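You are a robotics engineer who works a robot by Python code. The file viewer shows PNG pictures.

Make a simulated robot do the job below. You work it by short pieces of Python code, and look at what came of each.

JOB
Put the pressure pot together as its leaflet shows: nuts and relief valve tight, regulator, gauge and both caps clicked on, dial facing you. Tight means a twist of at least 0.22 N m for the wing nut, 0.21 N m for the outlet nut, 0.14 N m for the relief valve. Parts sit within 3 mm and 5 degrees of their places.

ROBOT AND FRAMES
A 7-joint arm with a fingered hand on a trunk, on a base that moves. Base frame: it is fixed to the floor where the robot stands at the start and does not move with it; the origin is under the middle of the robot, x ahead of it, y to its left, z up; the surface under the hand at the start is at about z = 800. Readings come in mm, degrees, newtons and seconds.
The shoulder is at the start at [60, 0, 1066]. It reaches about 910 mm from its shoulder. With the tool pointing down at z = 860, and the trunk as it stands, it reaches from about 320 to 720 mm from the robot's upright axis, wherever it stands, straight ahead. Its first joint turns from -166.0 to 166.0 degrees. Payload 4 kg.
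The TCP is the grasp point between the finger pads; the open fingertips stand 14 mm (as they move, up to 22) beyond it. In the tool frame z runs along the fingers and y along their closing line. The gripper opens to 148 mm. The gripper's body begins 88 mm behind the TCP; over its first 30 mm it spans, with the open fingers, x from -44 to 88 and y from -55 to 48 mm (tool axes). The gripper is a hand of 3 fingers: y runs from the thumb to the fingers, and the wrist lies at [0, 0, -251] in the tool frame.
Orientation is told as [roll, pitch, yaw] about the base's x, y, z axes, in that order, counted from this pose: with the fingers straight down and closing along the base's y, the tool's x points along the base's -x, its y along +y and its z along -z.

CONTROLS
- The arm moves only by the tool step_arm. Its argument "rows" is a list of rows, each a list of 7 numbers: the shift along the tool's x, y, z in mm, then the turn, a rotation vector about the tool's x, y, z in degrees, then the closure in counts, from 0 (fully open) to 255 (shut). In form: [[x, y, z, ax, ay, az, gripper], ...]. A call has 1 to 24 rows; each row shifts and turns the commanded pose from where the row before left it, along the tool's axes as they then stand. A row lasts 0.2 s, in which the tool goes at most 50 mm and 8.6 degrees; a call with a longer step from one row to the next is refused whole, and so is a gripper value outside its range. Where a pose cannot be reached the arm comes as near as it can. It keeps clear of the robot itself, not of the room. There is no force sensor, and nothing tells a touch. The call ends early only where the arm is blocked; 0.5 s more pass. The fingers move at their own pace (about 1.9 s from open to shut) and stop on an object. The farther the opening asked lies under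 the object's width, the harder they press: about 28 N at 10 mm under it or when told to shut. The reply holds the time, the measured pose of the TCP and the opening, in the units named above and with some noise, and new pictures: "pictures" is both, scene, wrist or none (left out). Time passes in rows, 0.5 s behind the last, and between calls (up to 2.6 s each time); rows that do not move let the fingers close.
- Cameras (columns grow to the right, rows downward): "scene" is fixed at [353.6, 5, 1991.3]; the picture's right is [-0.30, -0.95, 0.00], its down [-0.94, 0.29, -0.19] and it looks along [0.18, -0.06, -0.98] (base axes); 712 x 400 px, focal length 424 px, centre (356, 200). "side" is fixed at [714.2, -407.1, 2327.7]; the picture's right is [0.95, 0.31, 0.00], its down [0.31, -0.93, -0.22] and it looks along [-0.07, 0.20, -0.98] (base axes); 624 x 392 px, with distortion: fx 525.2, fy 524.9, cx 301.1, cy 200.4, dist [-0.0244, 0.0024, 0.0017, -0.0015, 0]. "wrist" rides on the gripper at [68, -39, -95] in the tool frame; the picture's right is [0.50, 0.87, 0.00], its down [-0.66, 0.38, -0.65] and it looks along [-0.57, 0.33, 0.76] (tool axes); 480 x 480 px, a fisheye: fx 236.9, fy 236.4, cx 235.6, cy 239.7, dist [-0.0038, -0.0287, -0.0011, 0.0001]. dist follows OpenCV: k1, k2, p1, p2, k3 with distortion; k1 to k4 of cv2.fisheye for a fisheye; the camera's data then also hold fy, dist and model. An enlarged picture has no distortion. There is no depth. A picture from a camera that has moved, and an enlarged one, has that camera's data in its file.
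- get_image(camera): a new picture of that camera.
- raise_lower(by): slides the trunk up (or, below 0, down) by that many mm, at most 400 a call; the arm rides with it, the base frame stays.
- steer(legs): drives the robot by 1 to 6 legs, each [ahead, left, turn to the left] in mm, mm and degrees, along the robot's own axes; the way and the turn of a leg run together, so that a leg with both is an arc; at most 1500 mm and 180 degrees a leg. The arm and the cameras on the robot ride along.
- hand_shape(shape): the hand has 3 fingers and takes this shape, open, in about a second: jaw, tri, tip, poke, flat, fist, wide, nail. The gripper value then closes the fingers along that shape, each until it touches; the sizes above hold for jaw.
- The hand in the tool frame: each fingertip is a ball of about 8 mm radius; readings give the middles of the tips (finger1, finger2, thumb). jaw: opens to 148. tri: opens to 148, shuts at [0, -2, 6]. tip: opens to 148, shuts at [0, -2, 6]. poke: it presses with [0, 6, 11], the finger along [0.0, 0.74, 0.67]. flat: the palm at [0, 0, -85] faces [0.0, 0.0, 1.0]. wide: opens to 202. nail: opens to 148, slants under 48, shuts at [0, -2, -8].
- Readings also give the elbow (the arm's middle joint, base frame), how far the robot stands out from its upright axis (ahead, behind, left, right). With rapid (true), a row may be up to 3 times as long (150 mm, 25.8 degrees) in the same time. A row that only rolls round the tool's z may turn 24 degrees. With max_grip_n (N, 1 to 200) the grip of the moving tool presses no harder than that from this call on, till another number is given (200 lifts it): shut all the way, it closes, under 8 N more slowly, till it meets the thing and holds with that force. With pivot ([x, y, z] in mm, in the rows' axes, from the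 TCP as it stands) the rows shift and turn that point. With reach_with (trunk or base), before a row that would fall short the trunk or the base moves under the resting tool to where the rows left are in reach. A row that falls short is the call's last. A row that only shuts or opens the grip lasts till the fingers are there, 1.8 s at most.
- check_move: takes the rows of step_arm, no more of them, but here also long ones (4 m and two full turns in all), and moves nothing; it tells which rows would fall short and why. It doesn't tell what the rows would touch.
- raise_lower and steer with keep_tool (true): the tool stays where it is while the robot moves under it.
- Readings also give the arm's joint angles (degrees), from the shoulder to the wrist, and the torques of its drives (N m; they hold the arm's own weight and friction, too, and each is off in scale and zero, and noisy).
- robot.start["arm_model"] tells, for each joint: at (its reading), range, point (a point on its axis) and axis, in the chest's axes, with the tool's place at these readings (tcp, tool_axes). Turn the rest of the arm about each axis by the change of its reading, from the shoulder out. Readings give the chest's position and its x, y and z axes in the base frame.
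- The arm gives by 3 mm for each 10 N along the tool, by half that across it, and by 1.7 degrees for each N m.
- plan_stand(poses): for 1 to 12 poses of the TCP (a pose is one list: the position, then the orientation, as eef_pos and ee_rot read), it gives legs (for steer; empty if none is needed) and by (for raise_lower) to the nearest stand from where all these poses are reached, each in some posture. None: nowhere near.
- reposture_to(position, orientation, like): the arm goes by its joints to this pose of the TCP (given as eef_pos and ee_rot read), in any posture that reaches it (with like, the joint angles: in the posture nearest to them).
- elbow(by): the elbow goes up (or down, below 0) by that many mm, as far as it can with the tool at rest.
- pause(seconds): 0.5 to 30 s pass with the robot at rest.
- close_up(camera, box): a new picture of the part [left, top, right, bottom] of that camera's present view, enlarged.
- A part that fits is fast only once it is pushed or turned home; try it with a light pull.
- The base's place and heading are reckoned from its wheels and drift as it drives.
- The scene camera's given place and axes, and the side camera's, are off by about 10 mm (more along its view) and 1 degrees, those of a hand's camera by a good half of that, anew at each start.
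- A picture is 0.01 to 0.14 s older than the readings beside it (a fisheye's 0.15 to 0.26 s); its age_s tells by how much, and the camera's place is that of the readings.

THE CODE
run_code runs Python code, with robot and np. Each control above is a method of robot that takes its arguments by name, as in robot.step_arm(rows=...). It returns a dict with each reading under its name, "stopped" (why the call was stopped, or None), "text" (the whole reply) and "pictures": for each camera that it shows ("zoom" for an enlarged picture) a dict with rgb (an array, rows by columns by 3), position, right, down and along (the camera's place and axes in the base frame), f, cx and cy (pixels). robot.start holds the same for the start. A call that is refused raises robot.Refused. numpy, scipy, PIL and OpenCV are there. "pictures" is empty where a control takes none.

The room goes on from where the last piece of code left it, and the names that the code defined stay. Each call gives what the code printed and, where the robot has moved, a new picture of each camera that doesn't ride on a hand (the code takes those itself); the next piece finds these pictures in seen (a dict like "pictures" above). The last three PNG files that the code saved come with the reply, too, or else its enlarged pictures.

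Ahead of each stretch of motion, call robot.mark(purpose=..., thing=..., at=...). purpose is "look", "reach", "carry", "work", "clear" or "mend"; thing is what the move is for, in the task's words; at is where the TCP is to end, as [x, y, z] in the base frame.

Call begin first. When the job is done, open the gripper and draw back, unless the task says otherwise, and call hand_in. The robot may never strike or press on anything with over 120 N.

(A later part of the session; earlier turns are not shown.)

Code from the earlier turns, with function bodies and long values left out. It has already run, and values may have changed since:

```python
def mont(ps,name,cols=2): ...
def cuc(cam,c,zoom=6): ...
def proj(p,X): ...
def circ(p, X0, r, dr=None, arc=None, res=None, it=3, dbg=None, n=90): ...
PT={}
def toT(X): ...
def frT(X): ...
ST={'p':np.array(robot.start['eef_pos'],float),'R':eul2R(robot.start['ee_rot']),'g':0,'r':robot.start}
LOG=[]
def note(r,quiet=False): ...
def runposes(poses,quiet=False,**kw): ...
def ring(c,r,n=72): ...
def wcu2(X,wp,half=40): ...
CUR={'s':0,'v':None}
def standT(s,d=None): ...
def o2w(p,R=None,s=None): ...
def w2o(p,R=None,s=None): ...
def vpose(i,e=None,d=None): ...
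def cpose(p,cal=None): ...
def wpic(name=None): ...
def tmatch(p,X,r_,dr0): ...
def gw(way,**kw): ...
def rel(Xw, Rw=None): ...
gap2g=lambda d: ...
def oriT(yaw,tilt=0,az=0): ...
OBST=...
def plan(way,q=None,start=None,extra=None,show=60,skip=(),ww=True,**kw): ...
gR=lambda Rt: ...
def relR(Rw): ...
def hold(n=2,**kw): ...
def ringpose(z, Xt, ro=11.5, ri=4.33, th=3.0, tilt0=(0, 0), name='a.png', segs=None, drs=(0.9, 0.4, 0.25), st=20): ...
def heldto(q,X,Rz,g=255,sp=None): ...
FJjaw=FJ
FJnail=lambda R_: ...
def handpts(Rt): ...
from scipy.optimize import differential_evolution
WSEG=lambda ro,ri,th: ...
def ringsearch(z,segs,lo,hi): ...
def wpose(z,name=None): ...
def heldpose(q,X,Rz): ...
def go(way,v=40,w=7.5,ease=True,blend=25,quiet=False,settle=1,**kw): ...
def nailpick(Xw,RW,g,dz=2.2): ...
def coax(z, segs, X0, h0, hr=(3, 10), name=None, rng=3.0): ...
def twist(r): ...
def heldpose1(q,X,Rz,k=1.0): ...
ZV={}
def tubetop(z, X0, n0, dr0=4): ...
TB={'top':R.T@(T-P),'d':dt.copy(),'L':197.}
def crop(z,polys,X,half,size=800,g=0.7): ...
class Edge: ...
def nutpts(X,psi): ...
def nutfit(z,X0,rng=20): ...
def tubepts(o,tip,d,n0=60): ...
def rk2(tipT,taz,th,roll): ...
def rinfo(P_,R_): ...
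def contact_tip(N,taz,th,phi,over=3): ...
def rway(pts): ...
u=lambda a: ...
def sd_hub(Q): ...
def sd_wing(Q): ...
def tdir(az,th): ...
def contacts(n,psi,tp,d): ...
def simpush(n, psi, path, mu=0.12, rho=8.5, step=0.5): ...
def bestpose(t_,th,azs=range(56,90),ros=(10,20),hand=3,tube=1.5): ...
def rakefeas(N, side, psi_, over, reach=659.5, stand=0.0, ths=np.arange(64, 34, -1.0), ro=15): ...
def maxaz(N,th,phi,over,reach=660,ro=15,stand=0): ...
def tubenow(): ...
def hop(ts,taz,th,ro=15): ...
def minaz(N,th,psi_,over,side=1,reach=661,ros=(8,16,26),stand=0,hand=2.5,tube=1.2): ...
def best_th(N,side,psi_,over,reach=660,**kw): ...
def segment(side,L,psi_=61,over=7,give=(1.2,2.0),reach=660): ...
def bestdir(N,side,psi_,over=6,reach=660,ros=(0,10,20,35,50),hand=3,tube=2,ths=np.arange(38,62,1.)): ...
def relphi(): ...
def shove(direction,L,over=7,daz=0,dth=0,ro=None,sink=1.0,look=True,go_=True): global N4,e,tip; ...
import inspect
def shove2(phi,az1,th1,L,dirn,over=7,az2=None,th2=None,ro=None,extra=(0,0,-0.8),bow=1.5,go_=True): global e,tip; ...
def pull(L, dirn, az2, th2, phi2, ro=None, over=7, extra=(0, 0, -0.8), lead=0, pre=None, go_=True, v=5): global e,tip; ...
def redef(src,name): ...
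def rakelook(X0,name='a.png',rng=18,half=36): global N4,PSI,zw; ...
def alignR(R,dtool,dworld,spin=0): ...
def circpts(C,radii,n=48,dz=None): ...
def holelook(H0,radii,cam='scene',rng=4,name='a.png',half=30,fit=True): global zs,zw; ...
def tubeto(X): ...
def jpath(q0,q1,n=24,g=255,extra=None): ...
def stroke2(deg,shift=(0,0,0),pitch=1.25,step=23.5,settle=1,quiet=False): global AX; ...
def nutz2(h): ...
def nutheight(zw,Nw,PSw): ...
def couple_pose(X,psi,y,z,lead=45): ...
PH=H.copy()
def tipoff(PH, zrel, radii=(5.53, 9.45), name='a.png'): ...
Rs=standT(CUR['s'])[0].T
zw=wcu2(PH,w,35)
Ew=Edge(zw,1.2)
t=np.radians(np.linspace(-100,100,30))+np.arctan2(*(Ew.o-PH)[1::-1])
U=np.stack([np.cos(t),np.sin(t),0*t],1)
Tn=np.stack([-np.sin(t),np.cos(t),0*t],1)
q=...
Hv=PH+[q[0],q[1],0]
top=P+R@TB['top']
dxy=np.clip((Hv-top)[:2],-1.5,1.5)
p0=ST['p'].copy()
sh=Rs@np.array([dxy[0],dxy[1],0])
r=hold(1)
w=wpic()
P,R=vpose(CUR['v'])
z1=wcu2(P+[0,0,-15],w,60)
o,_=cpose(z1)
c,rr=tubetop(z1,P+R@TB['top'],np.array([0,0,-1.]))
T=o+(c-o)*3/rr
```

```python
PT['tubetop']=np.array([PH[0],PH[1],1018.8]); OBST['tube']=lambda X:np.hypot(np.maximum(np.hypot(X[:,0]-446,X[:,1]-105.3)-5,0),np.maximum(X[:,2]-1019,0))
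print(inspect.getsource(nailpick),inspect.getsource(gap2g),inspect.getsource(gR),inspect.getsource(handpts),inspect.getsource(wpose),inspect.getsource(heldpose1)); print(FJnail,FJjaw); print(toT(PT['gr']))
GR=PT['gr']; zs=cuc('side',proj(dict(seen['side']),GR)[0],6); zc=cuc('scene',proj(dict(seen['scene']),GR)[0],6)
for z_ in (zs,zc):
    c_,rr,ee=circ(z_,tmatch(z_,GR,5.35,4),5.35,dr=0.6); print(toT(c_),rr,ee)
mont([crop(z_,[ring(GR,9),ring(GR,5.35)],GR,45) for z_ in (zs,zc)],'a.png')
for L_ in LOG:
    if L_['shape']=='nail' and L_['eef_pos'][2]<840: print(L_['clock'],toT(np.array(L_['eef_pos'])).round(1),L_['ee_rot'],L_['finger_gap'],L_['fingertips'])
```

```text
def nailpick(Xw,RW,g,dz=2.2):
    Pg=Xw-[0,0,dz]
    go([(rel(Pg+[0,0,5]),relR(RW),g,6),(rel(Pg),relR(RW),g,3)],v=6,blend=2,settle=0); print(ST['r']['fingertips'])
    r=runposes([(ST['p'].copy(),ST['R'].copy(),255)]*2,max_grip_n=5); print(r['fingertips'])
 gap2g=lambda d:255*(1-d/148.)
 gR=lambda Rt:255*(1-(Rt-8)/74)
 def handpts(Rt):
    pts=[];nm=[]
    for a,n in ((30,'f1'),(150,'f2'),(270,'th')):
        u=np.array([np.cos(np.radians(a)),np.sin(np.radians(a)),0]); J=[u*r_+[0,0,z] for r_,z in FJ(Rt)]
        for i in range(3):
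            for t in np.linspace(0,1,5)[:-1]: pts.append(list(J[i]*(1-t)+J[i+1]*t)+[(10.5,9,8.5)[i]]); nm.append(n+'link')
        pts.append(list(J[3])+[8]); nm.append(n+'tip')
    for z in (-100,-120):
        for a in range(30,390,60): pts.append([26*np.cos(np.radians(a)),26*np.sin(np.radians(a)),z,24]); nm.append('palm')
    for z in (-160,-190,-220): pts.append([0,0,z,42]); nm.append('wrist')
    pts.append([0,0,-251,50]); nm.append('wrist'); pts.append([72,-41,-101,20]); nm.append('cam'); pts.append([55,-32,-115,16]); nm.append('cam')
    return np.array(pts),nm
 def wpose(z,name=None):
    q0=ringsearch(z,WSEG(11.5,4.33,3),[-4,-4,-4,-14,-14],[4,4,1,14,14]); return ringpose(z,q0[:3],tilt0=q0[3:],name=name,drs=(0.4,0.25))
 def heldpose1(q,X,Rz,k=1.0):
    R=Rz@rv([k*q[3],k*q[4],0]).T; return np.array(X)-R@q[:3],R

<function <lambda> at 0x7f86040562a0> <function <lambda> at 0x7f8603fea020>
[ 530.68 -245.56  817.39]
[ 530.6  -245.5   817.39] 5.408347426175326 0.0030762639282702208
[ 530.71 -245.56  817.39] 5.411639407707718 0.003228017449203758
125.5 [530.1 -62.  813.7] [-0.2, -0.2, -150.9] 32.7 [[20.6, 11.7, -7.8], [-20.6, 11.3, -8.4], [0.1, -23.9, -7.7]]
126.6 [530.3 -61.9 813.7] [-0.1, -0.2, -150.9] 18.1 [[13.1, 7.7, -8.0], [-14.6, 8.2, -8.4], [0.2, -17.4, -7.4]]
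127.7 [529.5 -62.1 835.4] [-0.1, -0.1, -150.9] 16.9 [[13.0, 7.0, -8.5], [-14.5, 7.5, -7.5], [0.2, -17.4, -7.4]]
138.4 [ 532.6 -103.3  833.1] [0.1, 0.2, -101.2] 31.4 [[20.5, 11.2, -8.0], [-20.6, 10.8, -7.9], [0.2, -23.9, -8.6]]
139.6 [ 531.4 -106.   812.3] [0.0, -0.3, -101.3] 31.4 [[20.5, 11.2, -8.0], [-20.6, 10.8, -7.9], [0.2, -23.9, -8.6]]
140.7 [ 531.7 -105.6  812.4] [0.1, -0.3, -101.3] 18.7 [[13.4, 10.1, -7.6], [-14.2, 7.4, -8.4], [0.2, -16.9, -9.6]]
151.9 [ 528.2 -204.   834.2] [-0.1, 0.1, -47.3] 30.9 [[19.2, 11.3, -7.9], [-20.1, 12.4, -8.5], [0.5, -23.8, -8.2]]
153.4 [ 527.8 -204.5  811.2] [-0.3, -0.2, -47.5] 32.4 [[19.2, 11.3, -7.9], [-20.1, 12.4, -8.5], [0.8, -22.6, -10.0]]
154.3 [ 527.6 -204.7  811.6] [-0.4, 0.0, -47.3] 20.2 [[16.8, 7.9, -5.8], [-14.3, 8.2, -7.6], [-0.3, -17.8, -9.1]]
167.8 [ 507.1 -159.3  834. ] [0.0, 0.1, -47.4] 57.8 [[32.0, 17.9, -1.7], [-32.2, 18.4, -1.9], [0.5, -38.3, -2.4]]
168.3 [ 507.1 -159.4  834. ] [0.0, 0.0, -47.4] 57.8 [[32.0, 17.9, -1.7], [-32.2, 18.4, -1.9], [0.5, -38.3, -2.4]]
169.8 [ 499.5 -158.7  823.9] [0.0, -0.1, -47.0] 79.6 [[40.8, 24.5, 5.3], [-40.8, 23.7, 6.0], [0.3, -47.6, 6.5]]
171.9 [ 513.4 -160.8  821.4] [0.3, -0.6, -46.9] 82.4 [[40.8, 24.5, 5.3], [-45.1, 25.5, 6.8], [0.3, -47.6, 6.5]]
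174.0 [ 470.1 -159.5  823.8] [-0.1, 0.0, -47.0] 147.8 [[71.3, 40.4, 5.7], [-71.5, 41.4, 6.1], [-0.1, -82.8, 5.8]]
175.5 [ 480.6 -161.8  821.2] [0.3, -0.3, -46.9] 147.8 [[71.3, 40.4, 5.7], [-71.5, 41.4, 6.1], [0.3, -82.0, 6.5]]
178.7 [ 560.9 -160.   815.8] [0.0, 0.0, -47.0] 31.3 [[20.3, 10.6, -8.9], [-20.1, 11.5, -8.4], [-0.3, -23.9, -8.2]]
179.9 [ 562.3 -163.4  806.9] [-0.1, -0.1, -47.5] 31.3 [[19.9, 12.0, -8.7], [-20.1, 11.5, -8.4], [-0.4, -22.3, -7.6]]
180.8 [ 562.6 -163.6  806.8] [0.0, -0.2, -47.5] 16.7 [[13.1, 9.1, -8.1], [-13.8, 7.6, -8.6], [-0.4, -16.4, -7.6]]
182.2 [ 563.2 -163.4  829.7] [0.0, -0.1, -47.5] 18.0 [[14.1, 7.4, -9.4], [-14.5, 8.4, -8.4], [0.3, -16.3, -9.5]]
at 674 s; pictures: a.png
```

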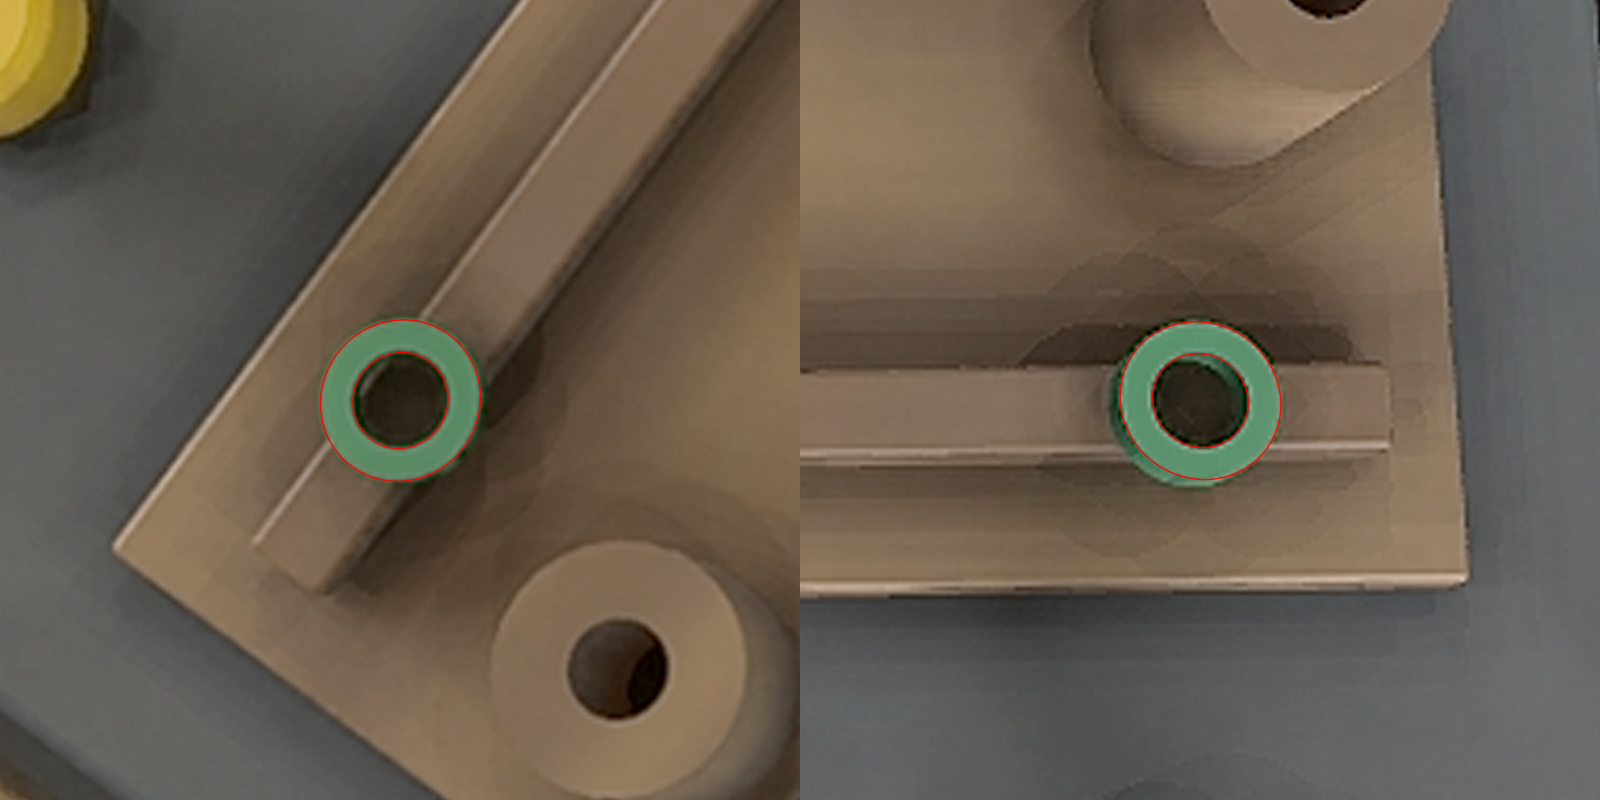

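```python
GR=frT([530.65,-245.5,817.4]); PT['gr']=GR; RG_=oriT(30); P,R=o2w(ST['p'],ST['R']); g31=gap2g(31); gN=gap2g(27)
way=[(P+[0,0,34],R,g31,14),(frT([470,10,1040]),oriT(52),gap2g(60),40),(GR+frT([-8,15,118]),RG_,gap2g(110),45)]
ps,Q=plan(way,v=45,w=8,blend=20)
robot.mark(purpose="reach",thing="green ring",at=[float(x) for x in w2o(GR-[0,0,3])])
r=gw(way,v=45,w=8,blend=20,settle=0,quiet=True)
r=robot.hand_shape(shape='nail'); ST['g']=0; note(r); FJ=FJnail
way=[(GR+frT([-3,5,75]),RG_,gap2g(60),10),(GR+[0,0,40],RG_,gN,10),(GR+[0,0,20],RG_,gN,8)]
ps,Q=plan(way+[(GR+[0,0,-3],RG_,gN,8)],v=10,w=8,blend=5)
```

```text
rows 12 q end [111.  58.  45.  76. 138. -63.  44.] qmin [111.  34.  45.  76. 135. -63.  44.] qmax [122.  58.  84. 125. 141. -58.  65.] {'pot': (13.4, 'f2tip', 0), 'studs': (40.3, 'thtip', 0), 'tube': (9.1, 'f1tip', 0)}
t 677.8 pos [426.6, -366.2, 932.6] rot [0.2, -0.1, 13.4] err [-1.4   0.73 -2.8 ] [ 0.22 -0.05 -0.08] gap 144.8 q [117.5, 64.5, 58.3, 76.3, 124.9, -69.1, 49.8] tau [0.39, -15.24, 6.46, -4.5, -0.05, 0.0, 0.0] chest [72.7, 81.2, 1153.5]  
rows 15 q end [107.  72.  38.  68. 134. -55.  43.] qmin [107.  64.  38.  68. 126. -68.  43.] qmax [116.  72.  57.  76. 134. -55.  49.] {'table': (16.1, 'f1tip', 14), 'holder': (3.5, 'f2tip', 14), 'sock': (9.6, 'thlink', 11)}
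at 678 s; pictures: scene, side
```

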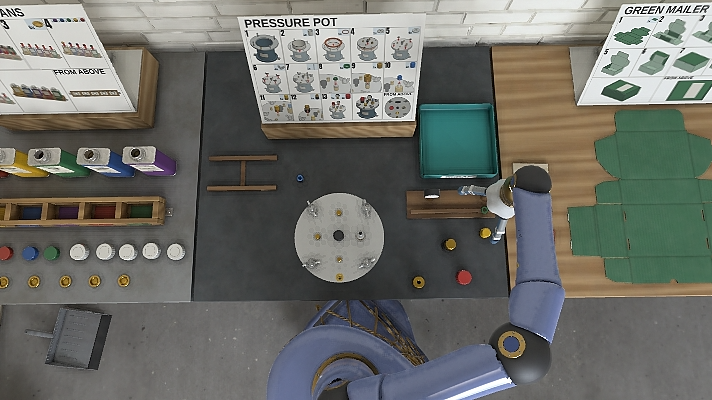

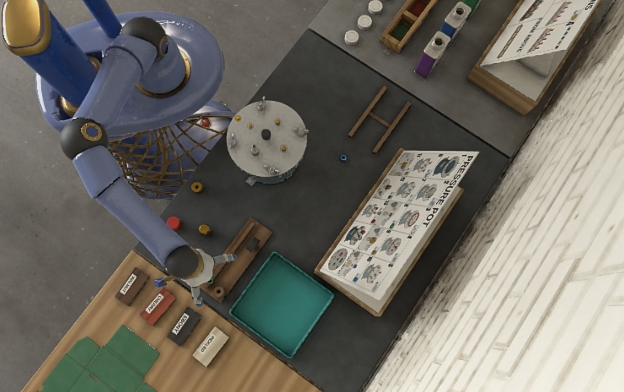

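```python
RG_=oriT(25); way=[(GR+frT([-3,5,75]),RG_,gap2g(55),7),(GR+[0,0,42],RG_,gN,10),(GR+[0,0,20],RG_,gN,8)]
r=gw(way,v=10,w=8,blend=5,settle=2); print(r['fingertips'])
w=wpic(); z=wcu2(GR,w,35); o,_=cpose(z); X=tmatch(z,GR,5.38,5); c1,r1,e1=circ(z,X,5.4,dr=0.6); c2,r2,e2=circ(z,c1,9.0,dr=0.5); print(toT(c1-GR),r1,e1,toT(c2-GR),r2,e2)
mont([crop(z,[ring(c1,r1),ring(c2,r2),ring(c2-[0,0,5],r2)],GR,22)],'a.png')
```

```text
t 681.1 pos [428.6, -384.0, 835.8] rot [0.2, 0.2, 8.5] err [-2.8  -0.42 -1.6 ] [0.17 0.23 0.02] gap 26.8 q [113.1, 74.7, 51.6, 69.3, 121.4, -62.5, 53.0] tau [0.58, -16.85, 6.06, -3.61, -0.05, 0.07, -0.01] chest [72.7, 81.2, 1153.5]  
[[19.0, 11.5, -8.4], [-17.2, 10.0, -8.3], [0.4, -22.0, -7.5]]
[-1.24  0.27  0.  ] 5.469318120428702 0.015278064038525085 [-1.24  0.27  0.  ] 8.975267962724004 0.01645916467750603
at 681 s; pictures: scene, side, a.png
```

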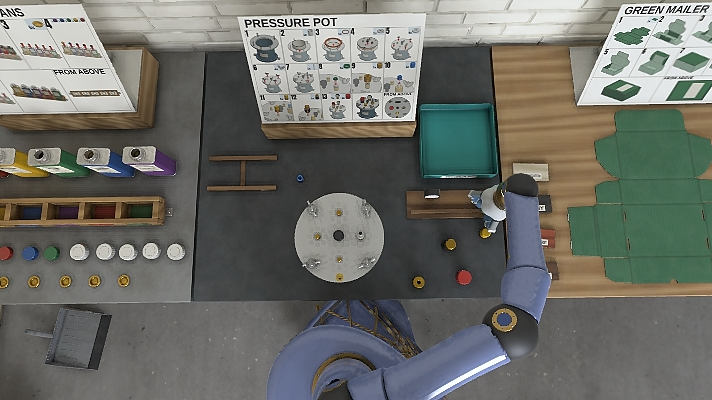

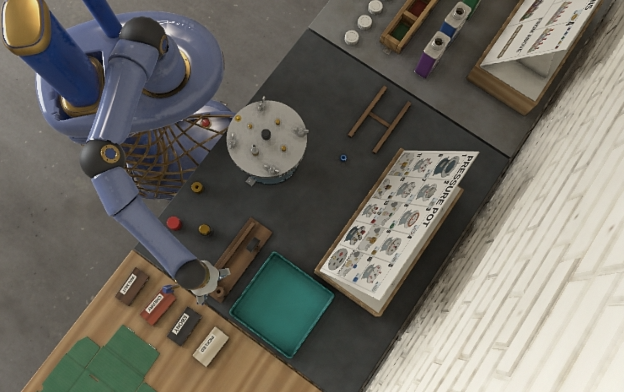

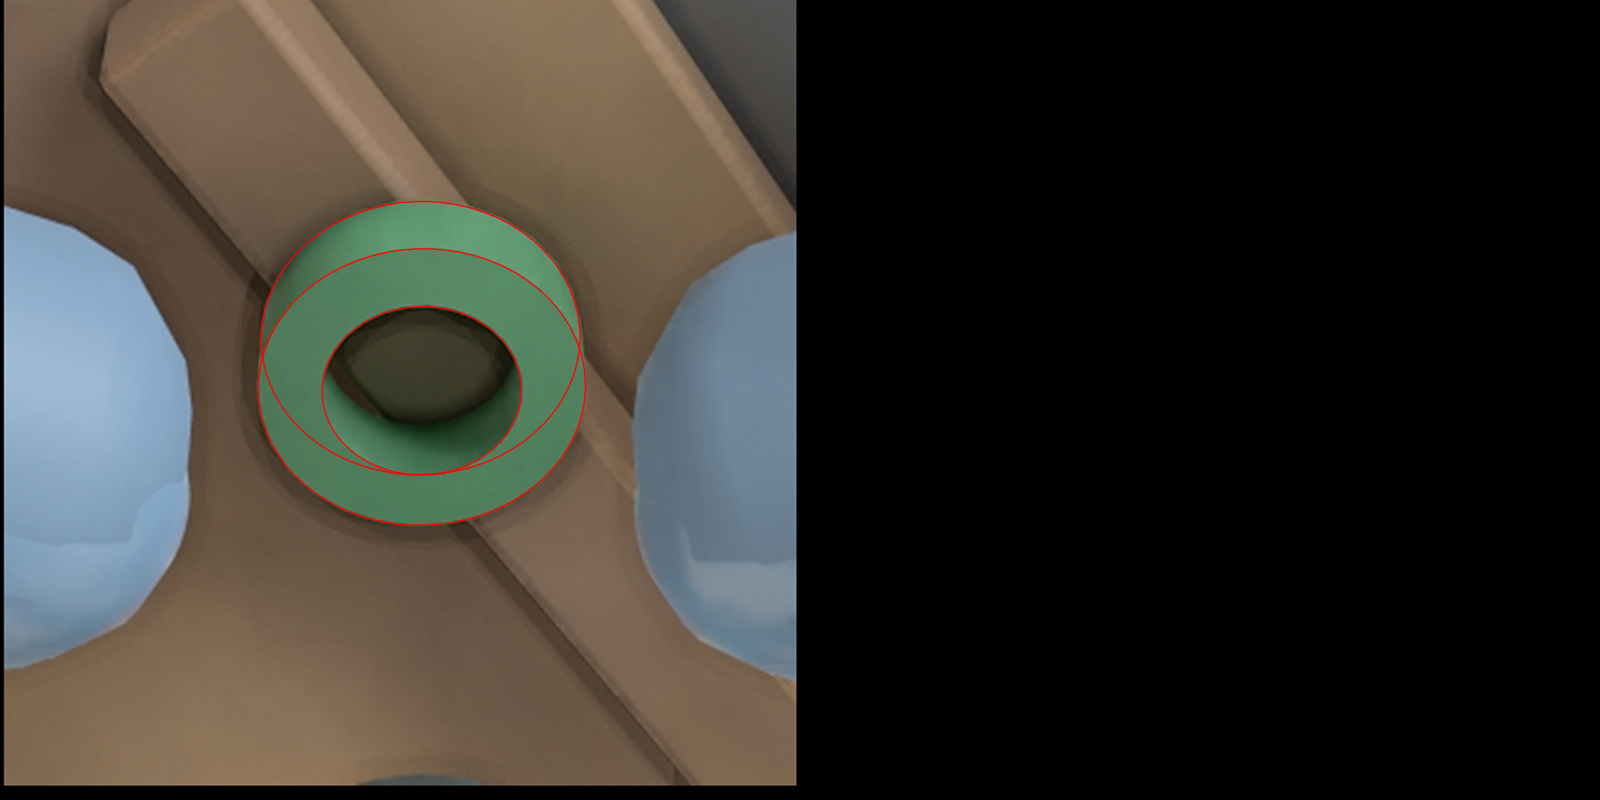

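```python
Xw=o+(c2-o)*9/r2; Pg=Xw-[0,0,3.0]; Rr=relR(RG_)
r=go([(rel(Pg+[0,0,12]),Rr,gN,6),(rel(Pg+[0,0,4]),Rr,gN,6),(rel(Pg),Rr,gN,3)],v=6,blend=2,settle=2); print(r['fingertips'])
w=wpic(); P,R=vpose(CUR['v']); z=wcu2(Xw,w,40); o,_=cpose(z); X=tmatch(z,Xw,5.48,3); c1,r1,e1=circ(z,X,5.48,dr=0.5); c2,r2,e2=circ(z,c1,9.0,dr=0.4); print(r1,r2,e1,e2,'ring - tcp',toT(o+(c2-o)*9/r2-P),toT(o+(c1-o)*5.484/r1-P))
mont([crop(z,[ring(c1,r1),ring(c2,r2),ring(c2-[0,0,5],r2)],Xw,22)],'a.png')
```

```text
t 683.0 pos [430.3, -382.3, 814.0] rot [0.0, -0.2, 8.4] err [-2.95  0.11 -1.67] [ 0.2   0.03 -0.06] gap 26.9 q [112.5, 76.7, 50.6, 68.7, 120.5, -60.4, 53.3] tau [0.52, -16.4, 5.76, -3.5, 0.01, -0.09, 0.0] chest [72.7, 81.2, 1153.5]  
[[19.0, 11.5, -8.4], [-17.7, 11.6, -7.7], [0.4, -22.0, -7.5]]
5.472834398868612 8.990897732928678 0.014905931292100563 0.01569037904970974 ring - tcp [0.29 0.   2.97] [0.33 0.07 2.87]
at 683 s; pictures: scene, side, a.png
```

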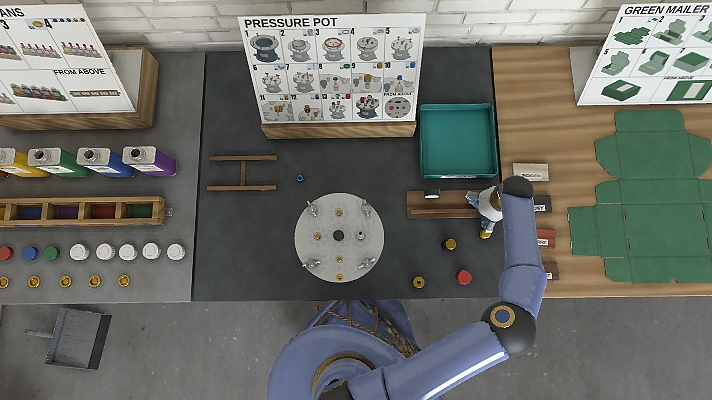

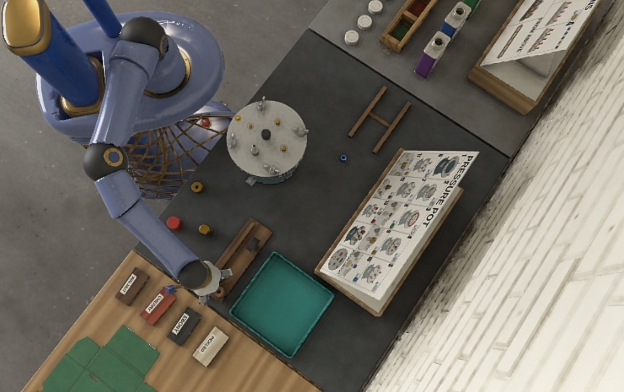

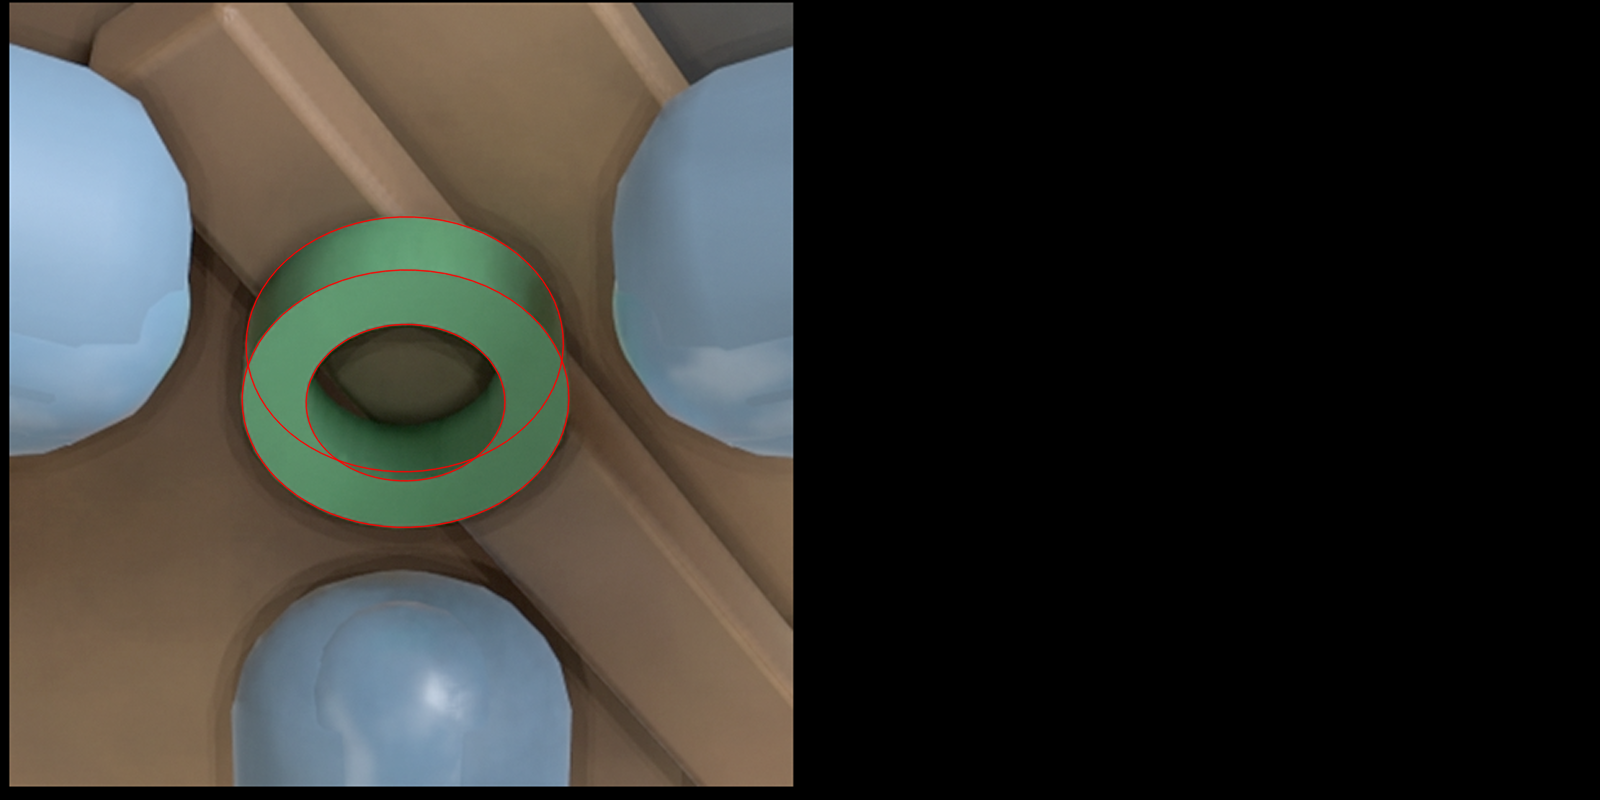

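```python
r=runposes([(ST['p'].copy(),ST['R'].copy(),255)]*2,max_grip_n=5); print(r['fingertips'])
robot.mark(purpose="carry",thing="green ring",at=[float(x) for x in w2o(PT['tubetop']-[0,0,28])])
p0=ST['p'].copy(); r=go([(p0+[0,0,24],None,255,8)],v=8,settle=2); print(r['fingertips'])
w=wpic(); P,R=vpose(CUR['v']); z=wcu2(P,w,45)
GS=WSEG(9,5.48,5)
def gpose(z,name=None):
    q0=ringsearch(z,GS,[-4,-4,-6,-16,-16],[4,4,1,16,16]); return ringpose(z,q0[:3],ro=9,ri=5.48,th=5,tilt0=q0[3:],name=name,drs=(0.4,0.25),segs=GS)
q_g=gpose(z,'a.png')
```

```text
t 684.3 pos [430.1, -382.1, 813.6] rot [0.0, -0.2, 8.4] err [-3.15  0.31 -2.07] [ 0.2   0.03 -0.06] gap 14.1 q [112.5, 76.7, 50.5, 68.9, 120.5, -60.3, 53.3] tau [0.44, -15.89, 5.7, -3.82, -0.12, 0.08, -0.02] chest [72.6, 81.3, 1153.5]  
[[11.2, 7.1, -9.4], [-12.1, 7.9, -8.1], [0.3, -15.5, -9.5]]
t 685.6 pos [430.4, -382.6, 837.7] rot [0.0, -0.2, 8.4] err [-2.85 -0.19 -1.97] [ 0.2   0.03 -0.06] gap 14.6 q [113.7, 74.4, 52.6, 70.1, 120.8, -62.5, 53.6] tau [0.4, -16.77, 6.59, -3.55, -0.04, -0.08, -0.03] chest [74.0, 81.0, 1151.7]  
[[12.1, 6.0, -8.9], [-12.1, 7.9, -8.1], [0.3, -15.5, -9.5]]
ring in tool [-1.7  -1.22 -2.98 -1.75 -1.03] e 0.023
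at 686 s; pictures: scene, side, a.png
```

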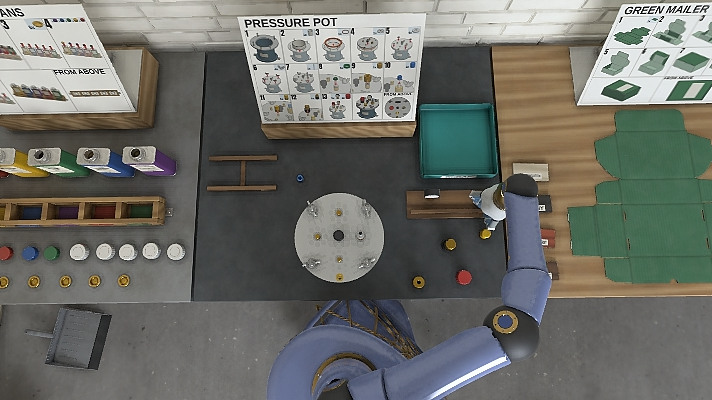

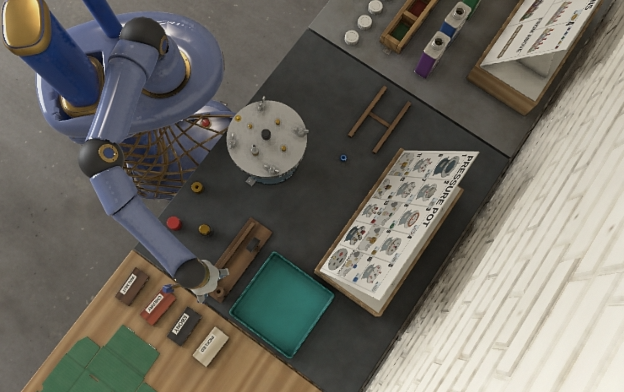

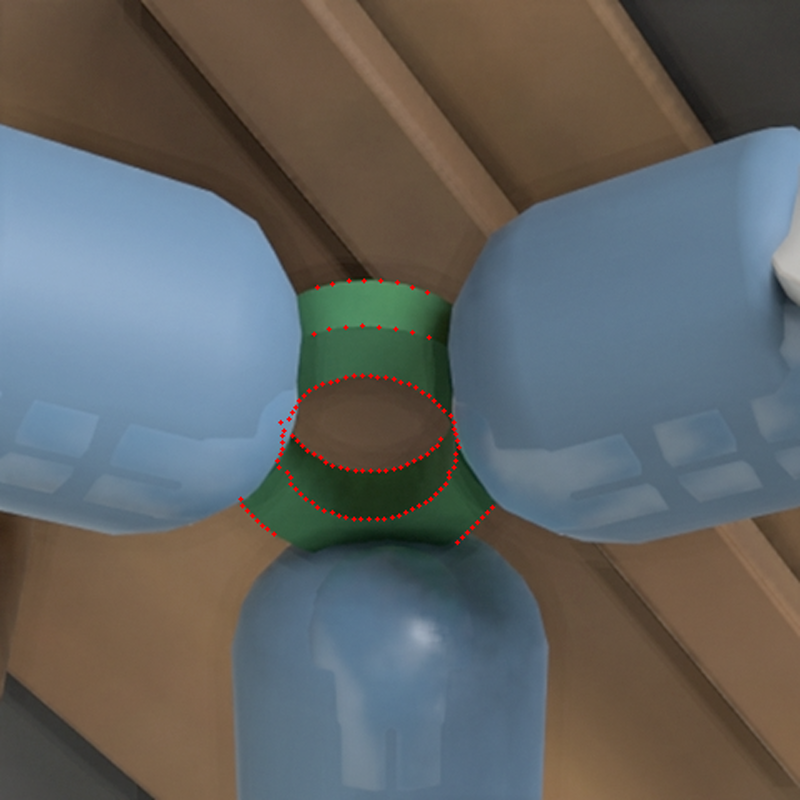

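```python
TTp=PT['tubetop']; RG2=oriT(35); Ph,Rh=heldpose(q_g,TTp+[0,0,25],RG2); P,R=o2w(ST['p'],ST['R'])
way=[(P+frT([-4,4,45]),R,255,22),(frT([480,-80,1030]),oriT(30),255,38),(Ph+frT([3,-25,18]),Rh,255,30),(Ph,Rh,255,10)]
ps,Q=plan(way,v=35,w=8,blend=25)
r=gw(way,v=35,w=8,blend=25,settle=2)
TSEG=[(3,0,0,-110,110),(9.1,-34,0,-60,60),(9.45,-39,0,-50,50),(9.45,-57.5,0,-60,60)]
w=wpic(); P,R=vpose(CUR['v']); z=wcu2(P,w,45); q_g=gpose(z); z=wcu2(TTp-[0,0,15],w,45); X,_=coax(z,TSEG,TTp,0,hr=(0,0.01),name='b.png',rng=4.5); print(toT(X-TTp))
o,_=cpose(z); c1,r1,e1=circ(z,X,3.0,dr=0.4); print(toT(c1-TTp),r1,e1)
mont([crop(z,[ring(X,3),ring(X-[0,0,34],9.1),ring(X-[0,0,39],9.45),ring(X-[0,0,57.5],9.45)],TTp-[0,0,15],30)],'a.png')
```

```text
rows 18 q end [106.  15.  62. 124. 163. -50.  66.] qmin [106.  15.  52.  71. 122. -63.  53.] qmax [120.  73.  67. 124. 163. -50.  66.] {'table': (51.7, 'f1tip', 0), 'pot': (50.8, 'f2link', 17), 'holder': (37.7, 'f2tip', 0), 'sock': (15.6, 'thlink', 0), 'tube': (21.9, 'thtip', 17)}
t 689.7 pos [447.0, -22.8, 1040.5] rot [0.3, -0.1, 18.2] err [-1.05 -0.38 -0.32] [ 0.32 -0.   -0.28] gap 13.7 q [119.4, 31.5, 83.3, 124.3, 142.4, -57.8, 85.3] tau [0.24, -6.11, 4.27, -5.76, 0.0, -0.02, -0.02] chest [74.4, 81.2, 1153.6]  
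ring in tool [-1.88 -1.86 -1.03 -1.56 -1.95] e 0.029
[ 2.06  1.76 -0.27]
[ 2.39  1.94 -0.27] 2.9588291246231138 0.07146451551171387
at 690 s; pictures: scene, side, b.png, a.png
```

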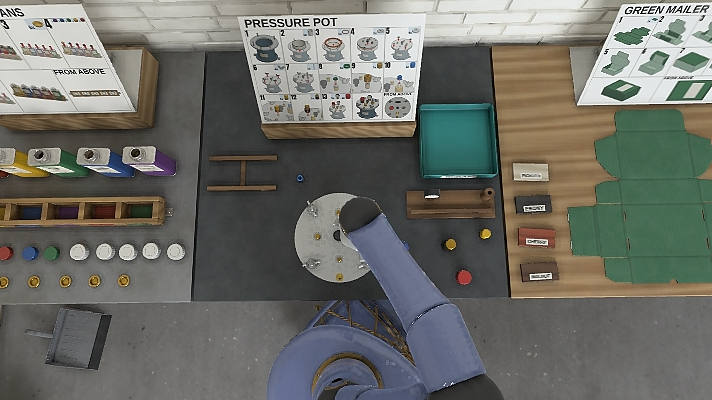

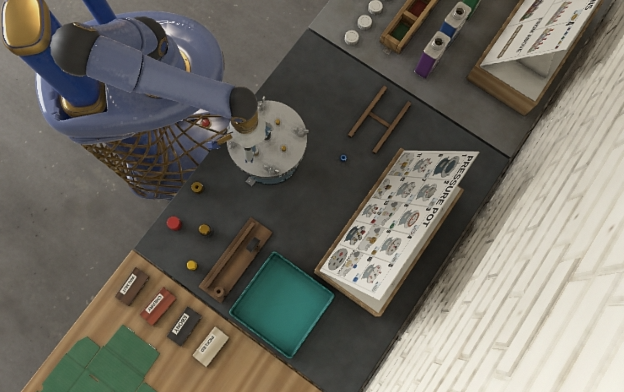

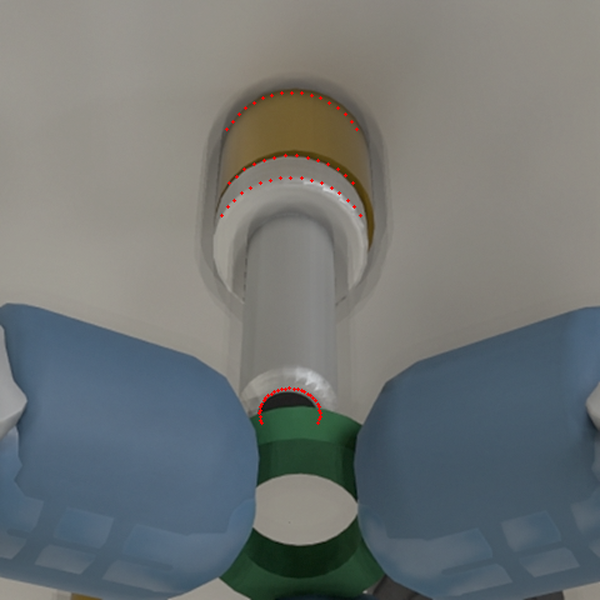

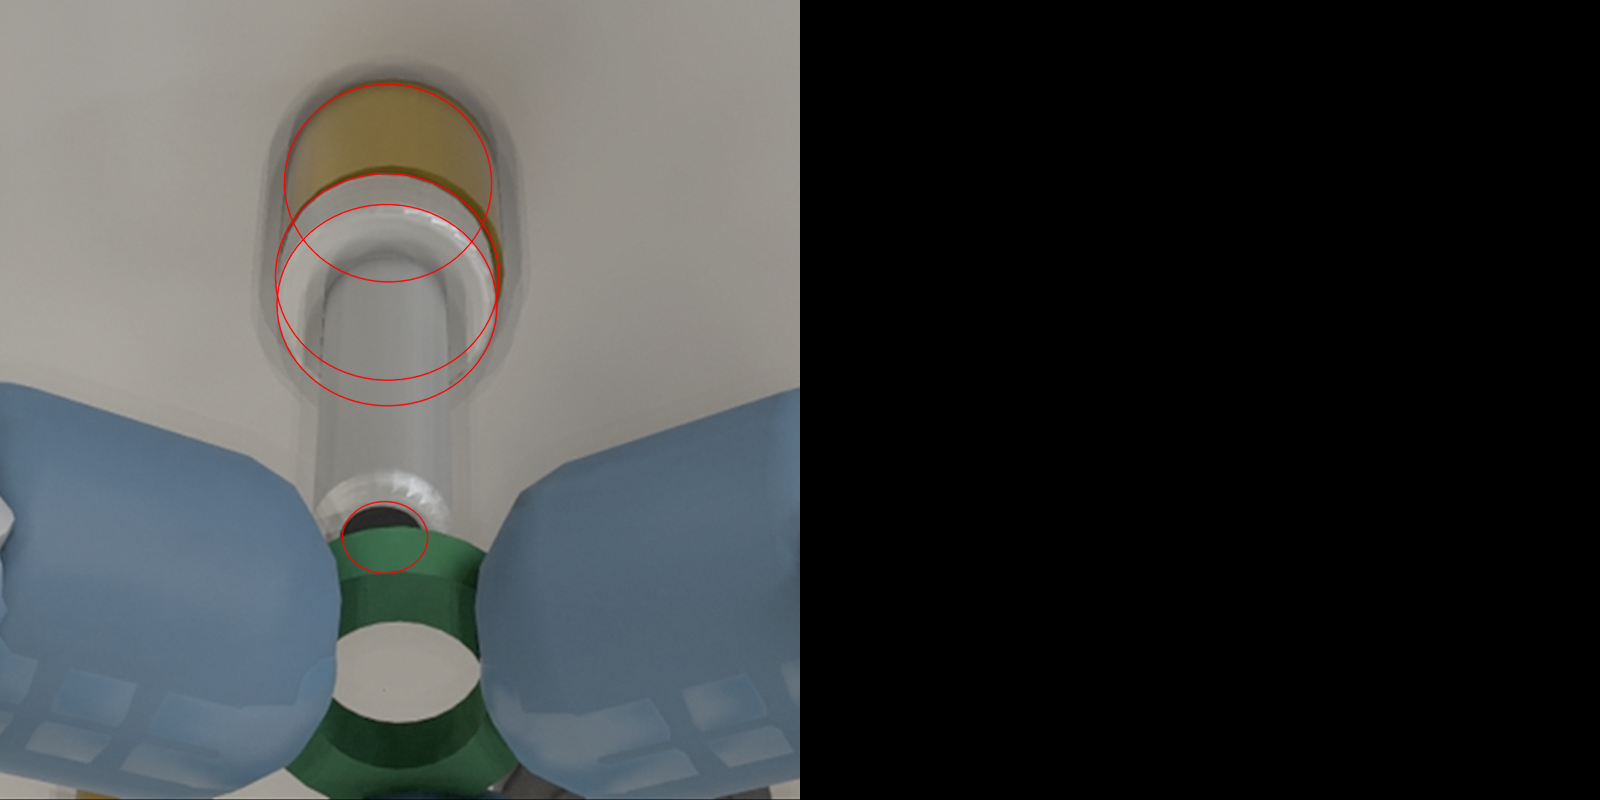

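```python
Xt=c1.copy()
r=go([heldto(q_g,Xt+[0,0,13],RG2,sp=7),heldto(q_g,Xt+[0,0,7],RG2,sp=5),heldto(q_g,Xt+[0,0,-6],RG2,sp=3.5)],v=5,blend=1,settle=1); print(r['fingertips'])
w=wpic(); P,R=vpose(CUR['v']); z=wcu2(P-[0,0,8],w,55); mont([crop(z,[],P-[0,0,8],30)],'a.png')
```

```text
t 691.7 pos [450.8, -22.5, 1010.4] rot [-0.2, 0.1, 18.7] err [-0.77 -2.19 -1.42] [ 0.09  0.03 -0.06] gap 14.1 q [113.5, 33.2, 76.8, 125.9, 138.3, -53.8, 88.4] tau [0.27, -7.12, 4.31, -5.3, -0.03, 0.09, -0.03] chest [74.4, 81.2, 1153.6]  
[[10.3, 6.4, -8.9], [-11.8, 6.1, -8.0], [-0.6, -16.7, -8.8]]
at 692 s; pictures: scene, side, a.png
```

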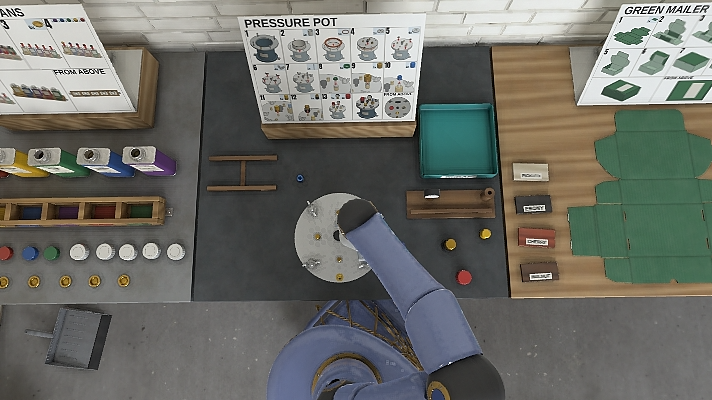

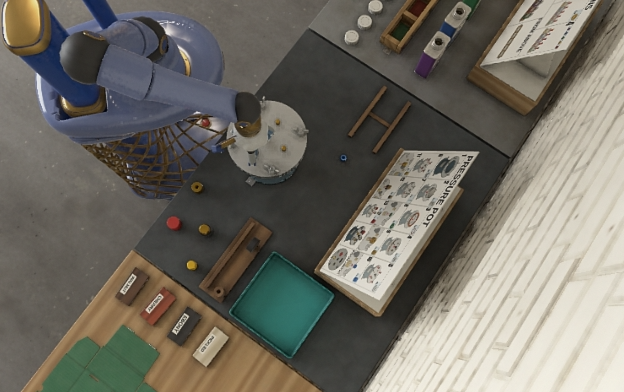

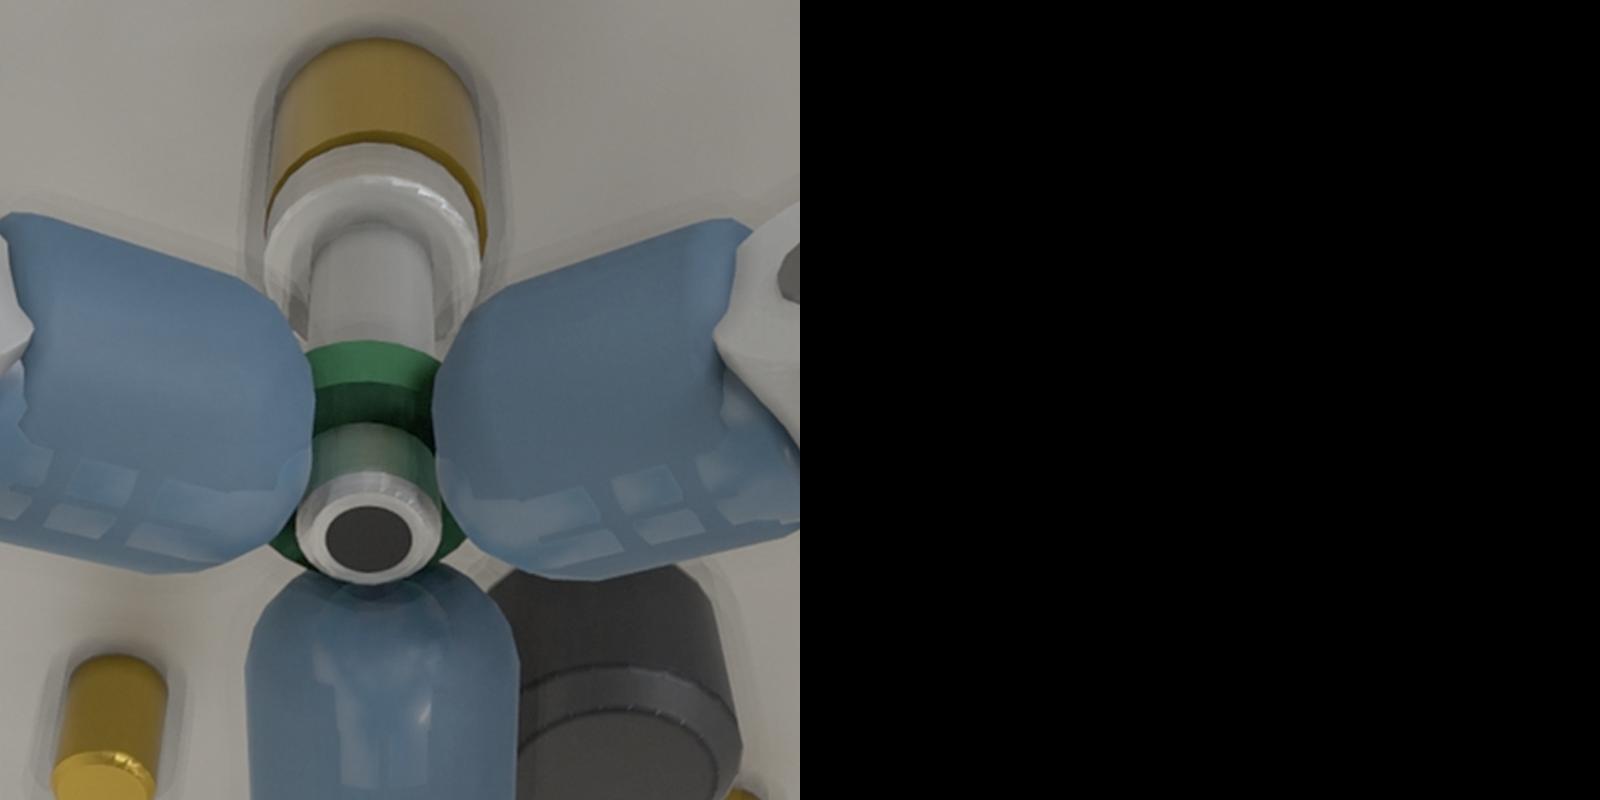

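```python
p0=ST['p'].copy()
r=go([(p0+[0,0,-20],None,255,6)],v=6,settle=0,quiet=True)
robot.mark(purpose="clear",thing="green ring",at=[float(x) for x in ST['p']+[0,0,45]])
r=runposes([(ST['p'].copy(),ST['R'].copy(),gap2g(30))],quiet=True); r=hold(1); print(r['fingertips'])
w=wpic(); P,R=vpose(CUR['v']); z=wcu2(P-[0,0,0],w,60); mont([crop(z,[ring(Xt,3),ring(Xt-[0,0,29],9),ring(Xt-[0,0,34],9),ring(Xt-[0,0,39],9.45)],P-[0,0,0],34)],'a.png')
ON=PT['on']; print(toT(ON)); zs=cuc('side',proj(dict(seen['side']),ON)[0],6)
print(ZV.keys() if isinstance(ZV,dict) else len(ZV))
```

```text
t 694.8 pos [449.3, -21.8, 989.8] rot [-0.2, 0.1, 18.7] err [-2.27 -1.49 -2.02] [ 0.09  0.03 -0.06] gap 29.2 q [110.6, 34.5, 72.9, 127.1, 135.5, -51.1, 90.4] tau [0.44, -7.85, 4.36, -4.74, -0.01, -0.02, -0.02] chest [74.4, 81.2, 1153.6]  
[[20.0, 10.3, -8.7], [-20.8, 12.0, -8.2], [0.5, -23.8, -7.9]]
[333.41 -51.05 826.43]
dict_keys(['rv', 'rc', 'on', 'ga', 'gr'])
at 695 s; pictures: scene, side, a.png
```

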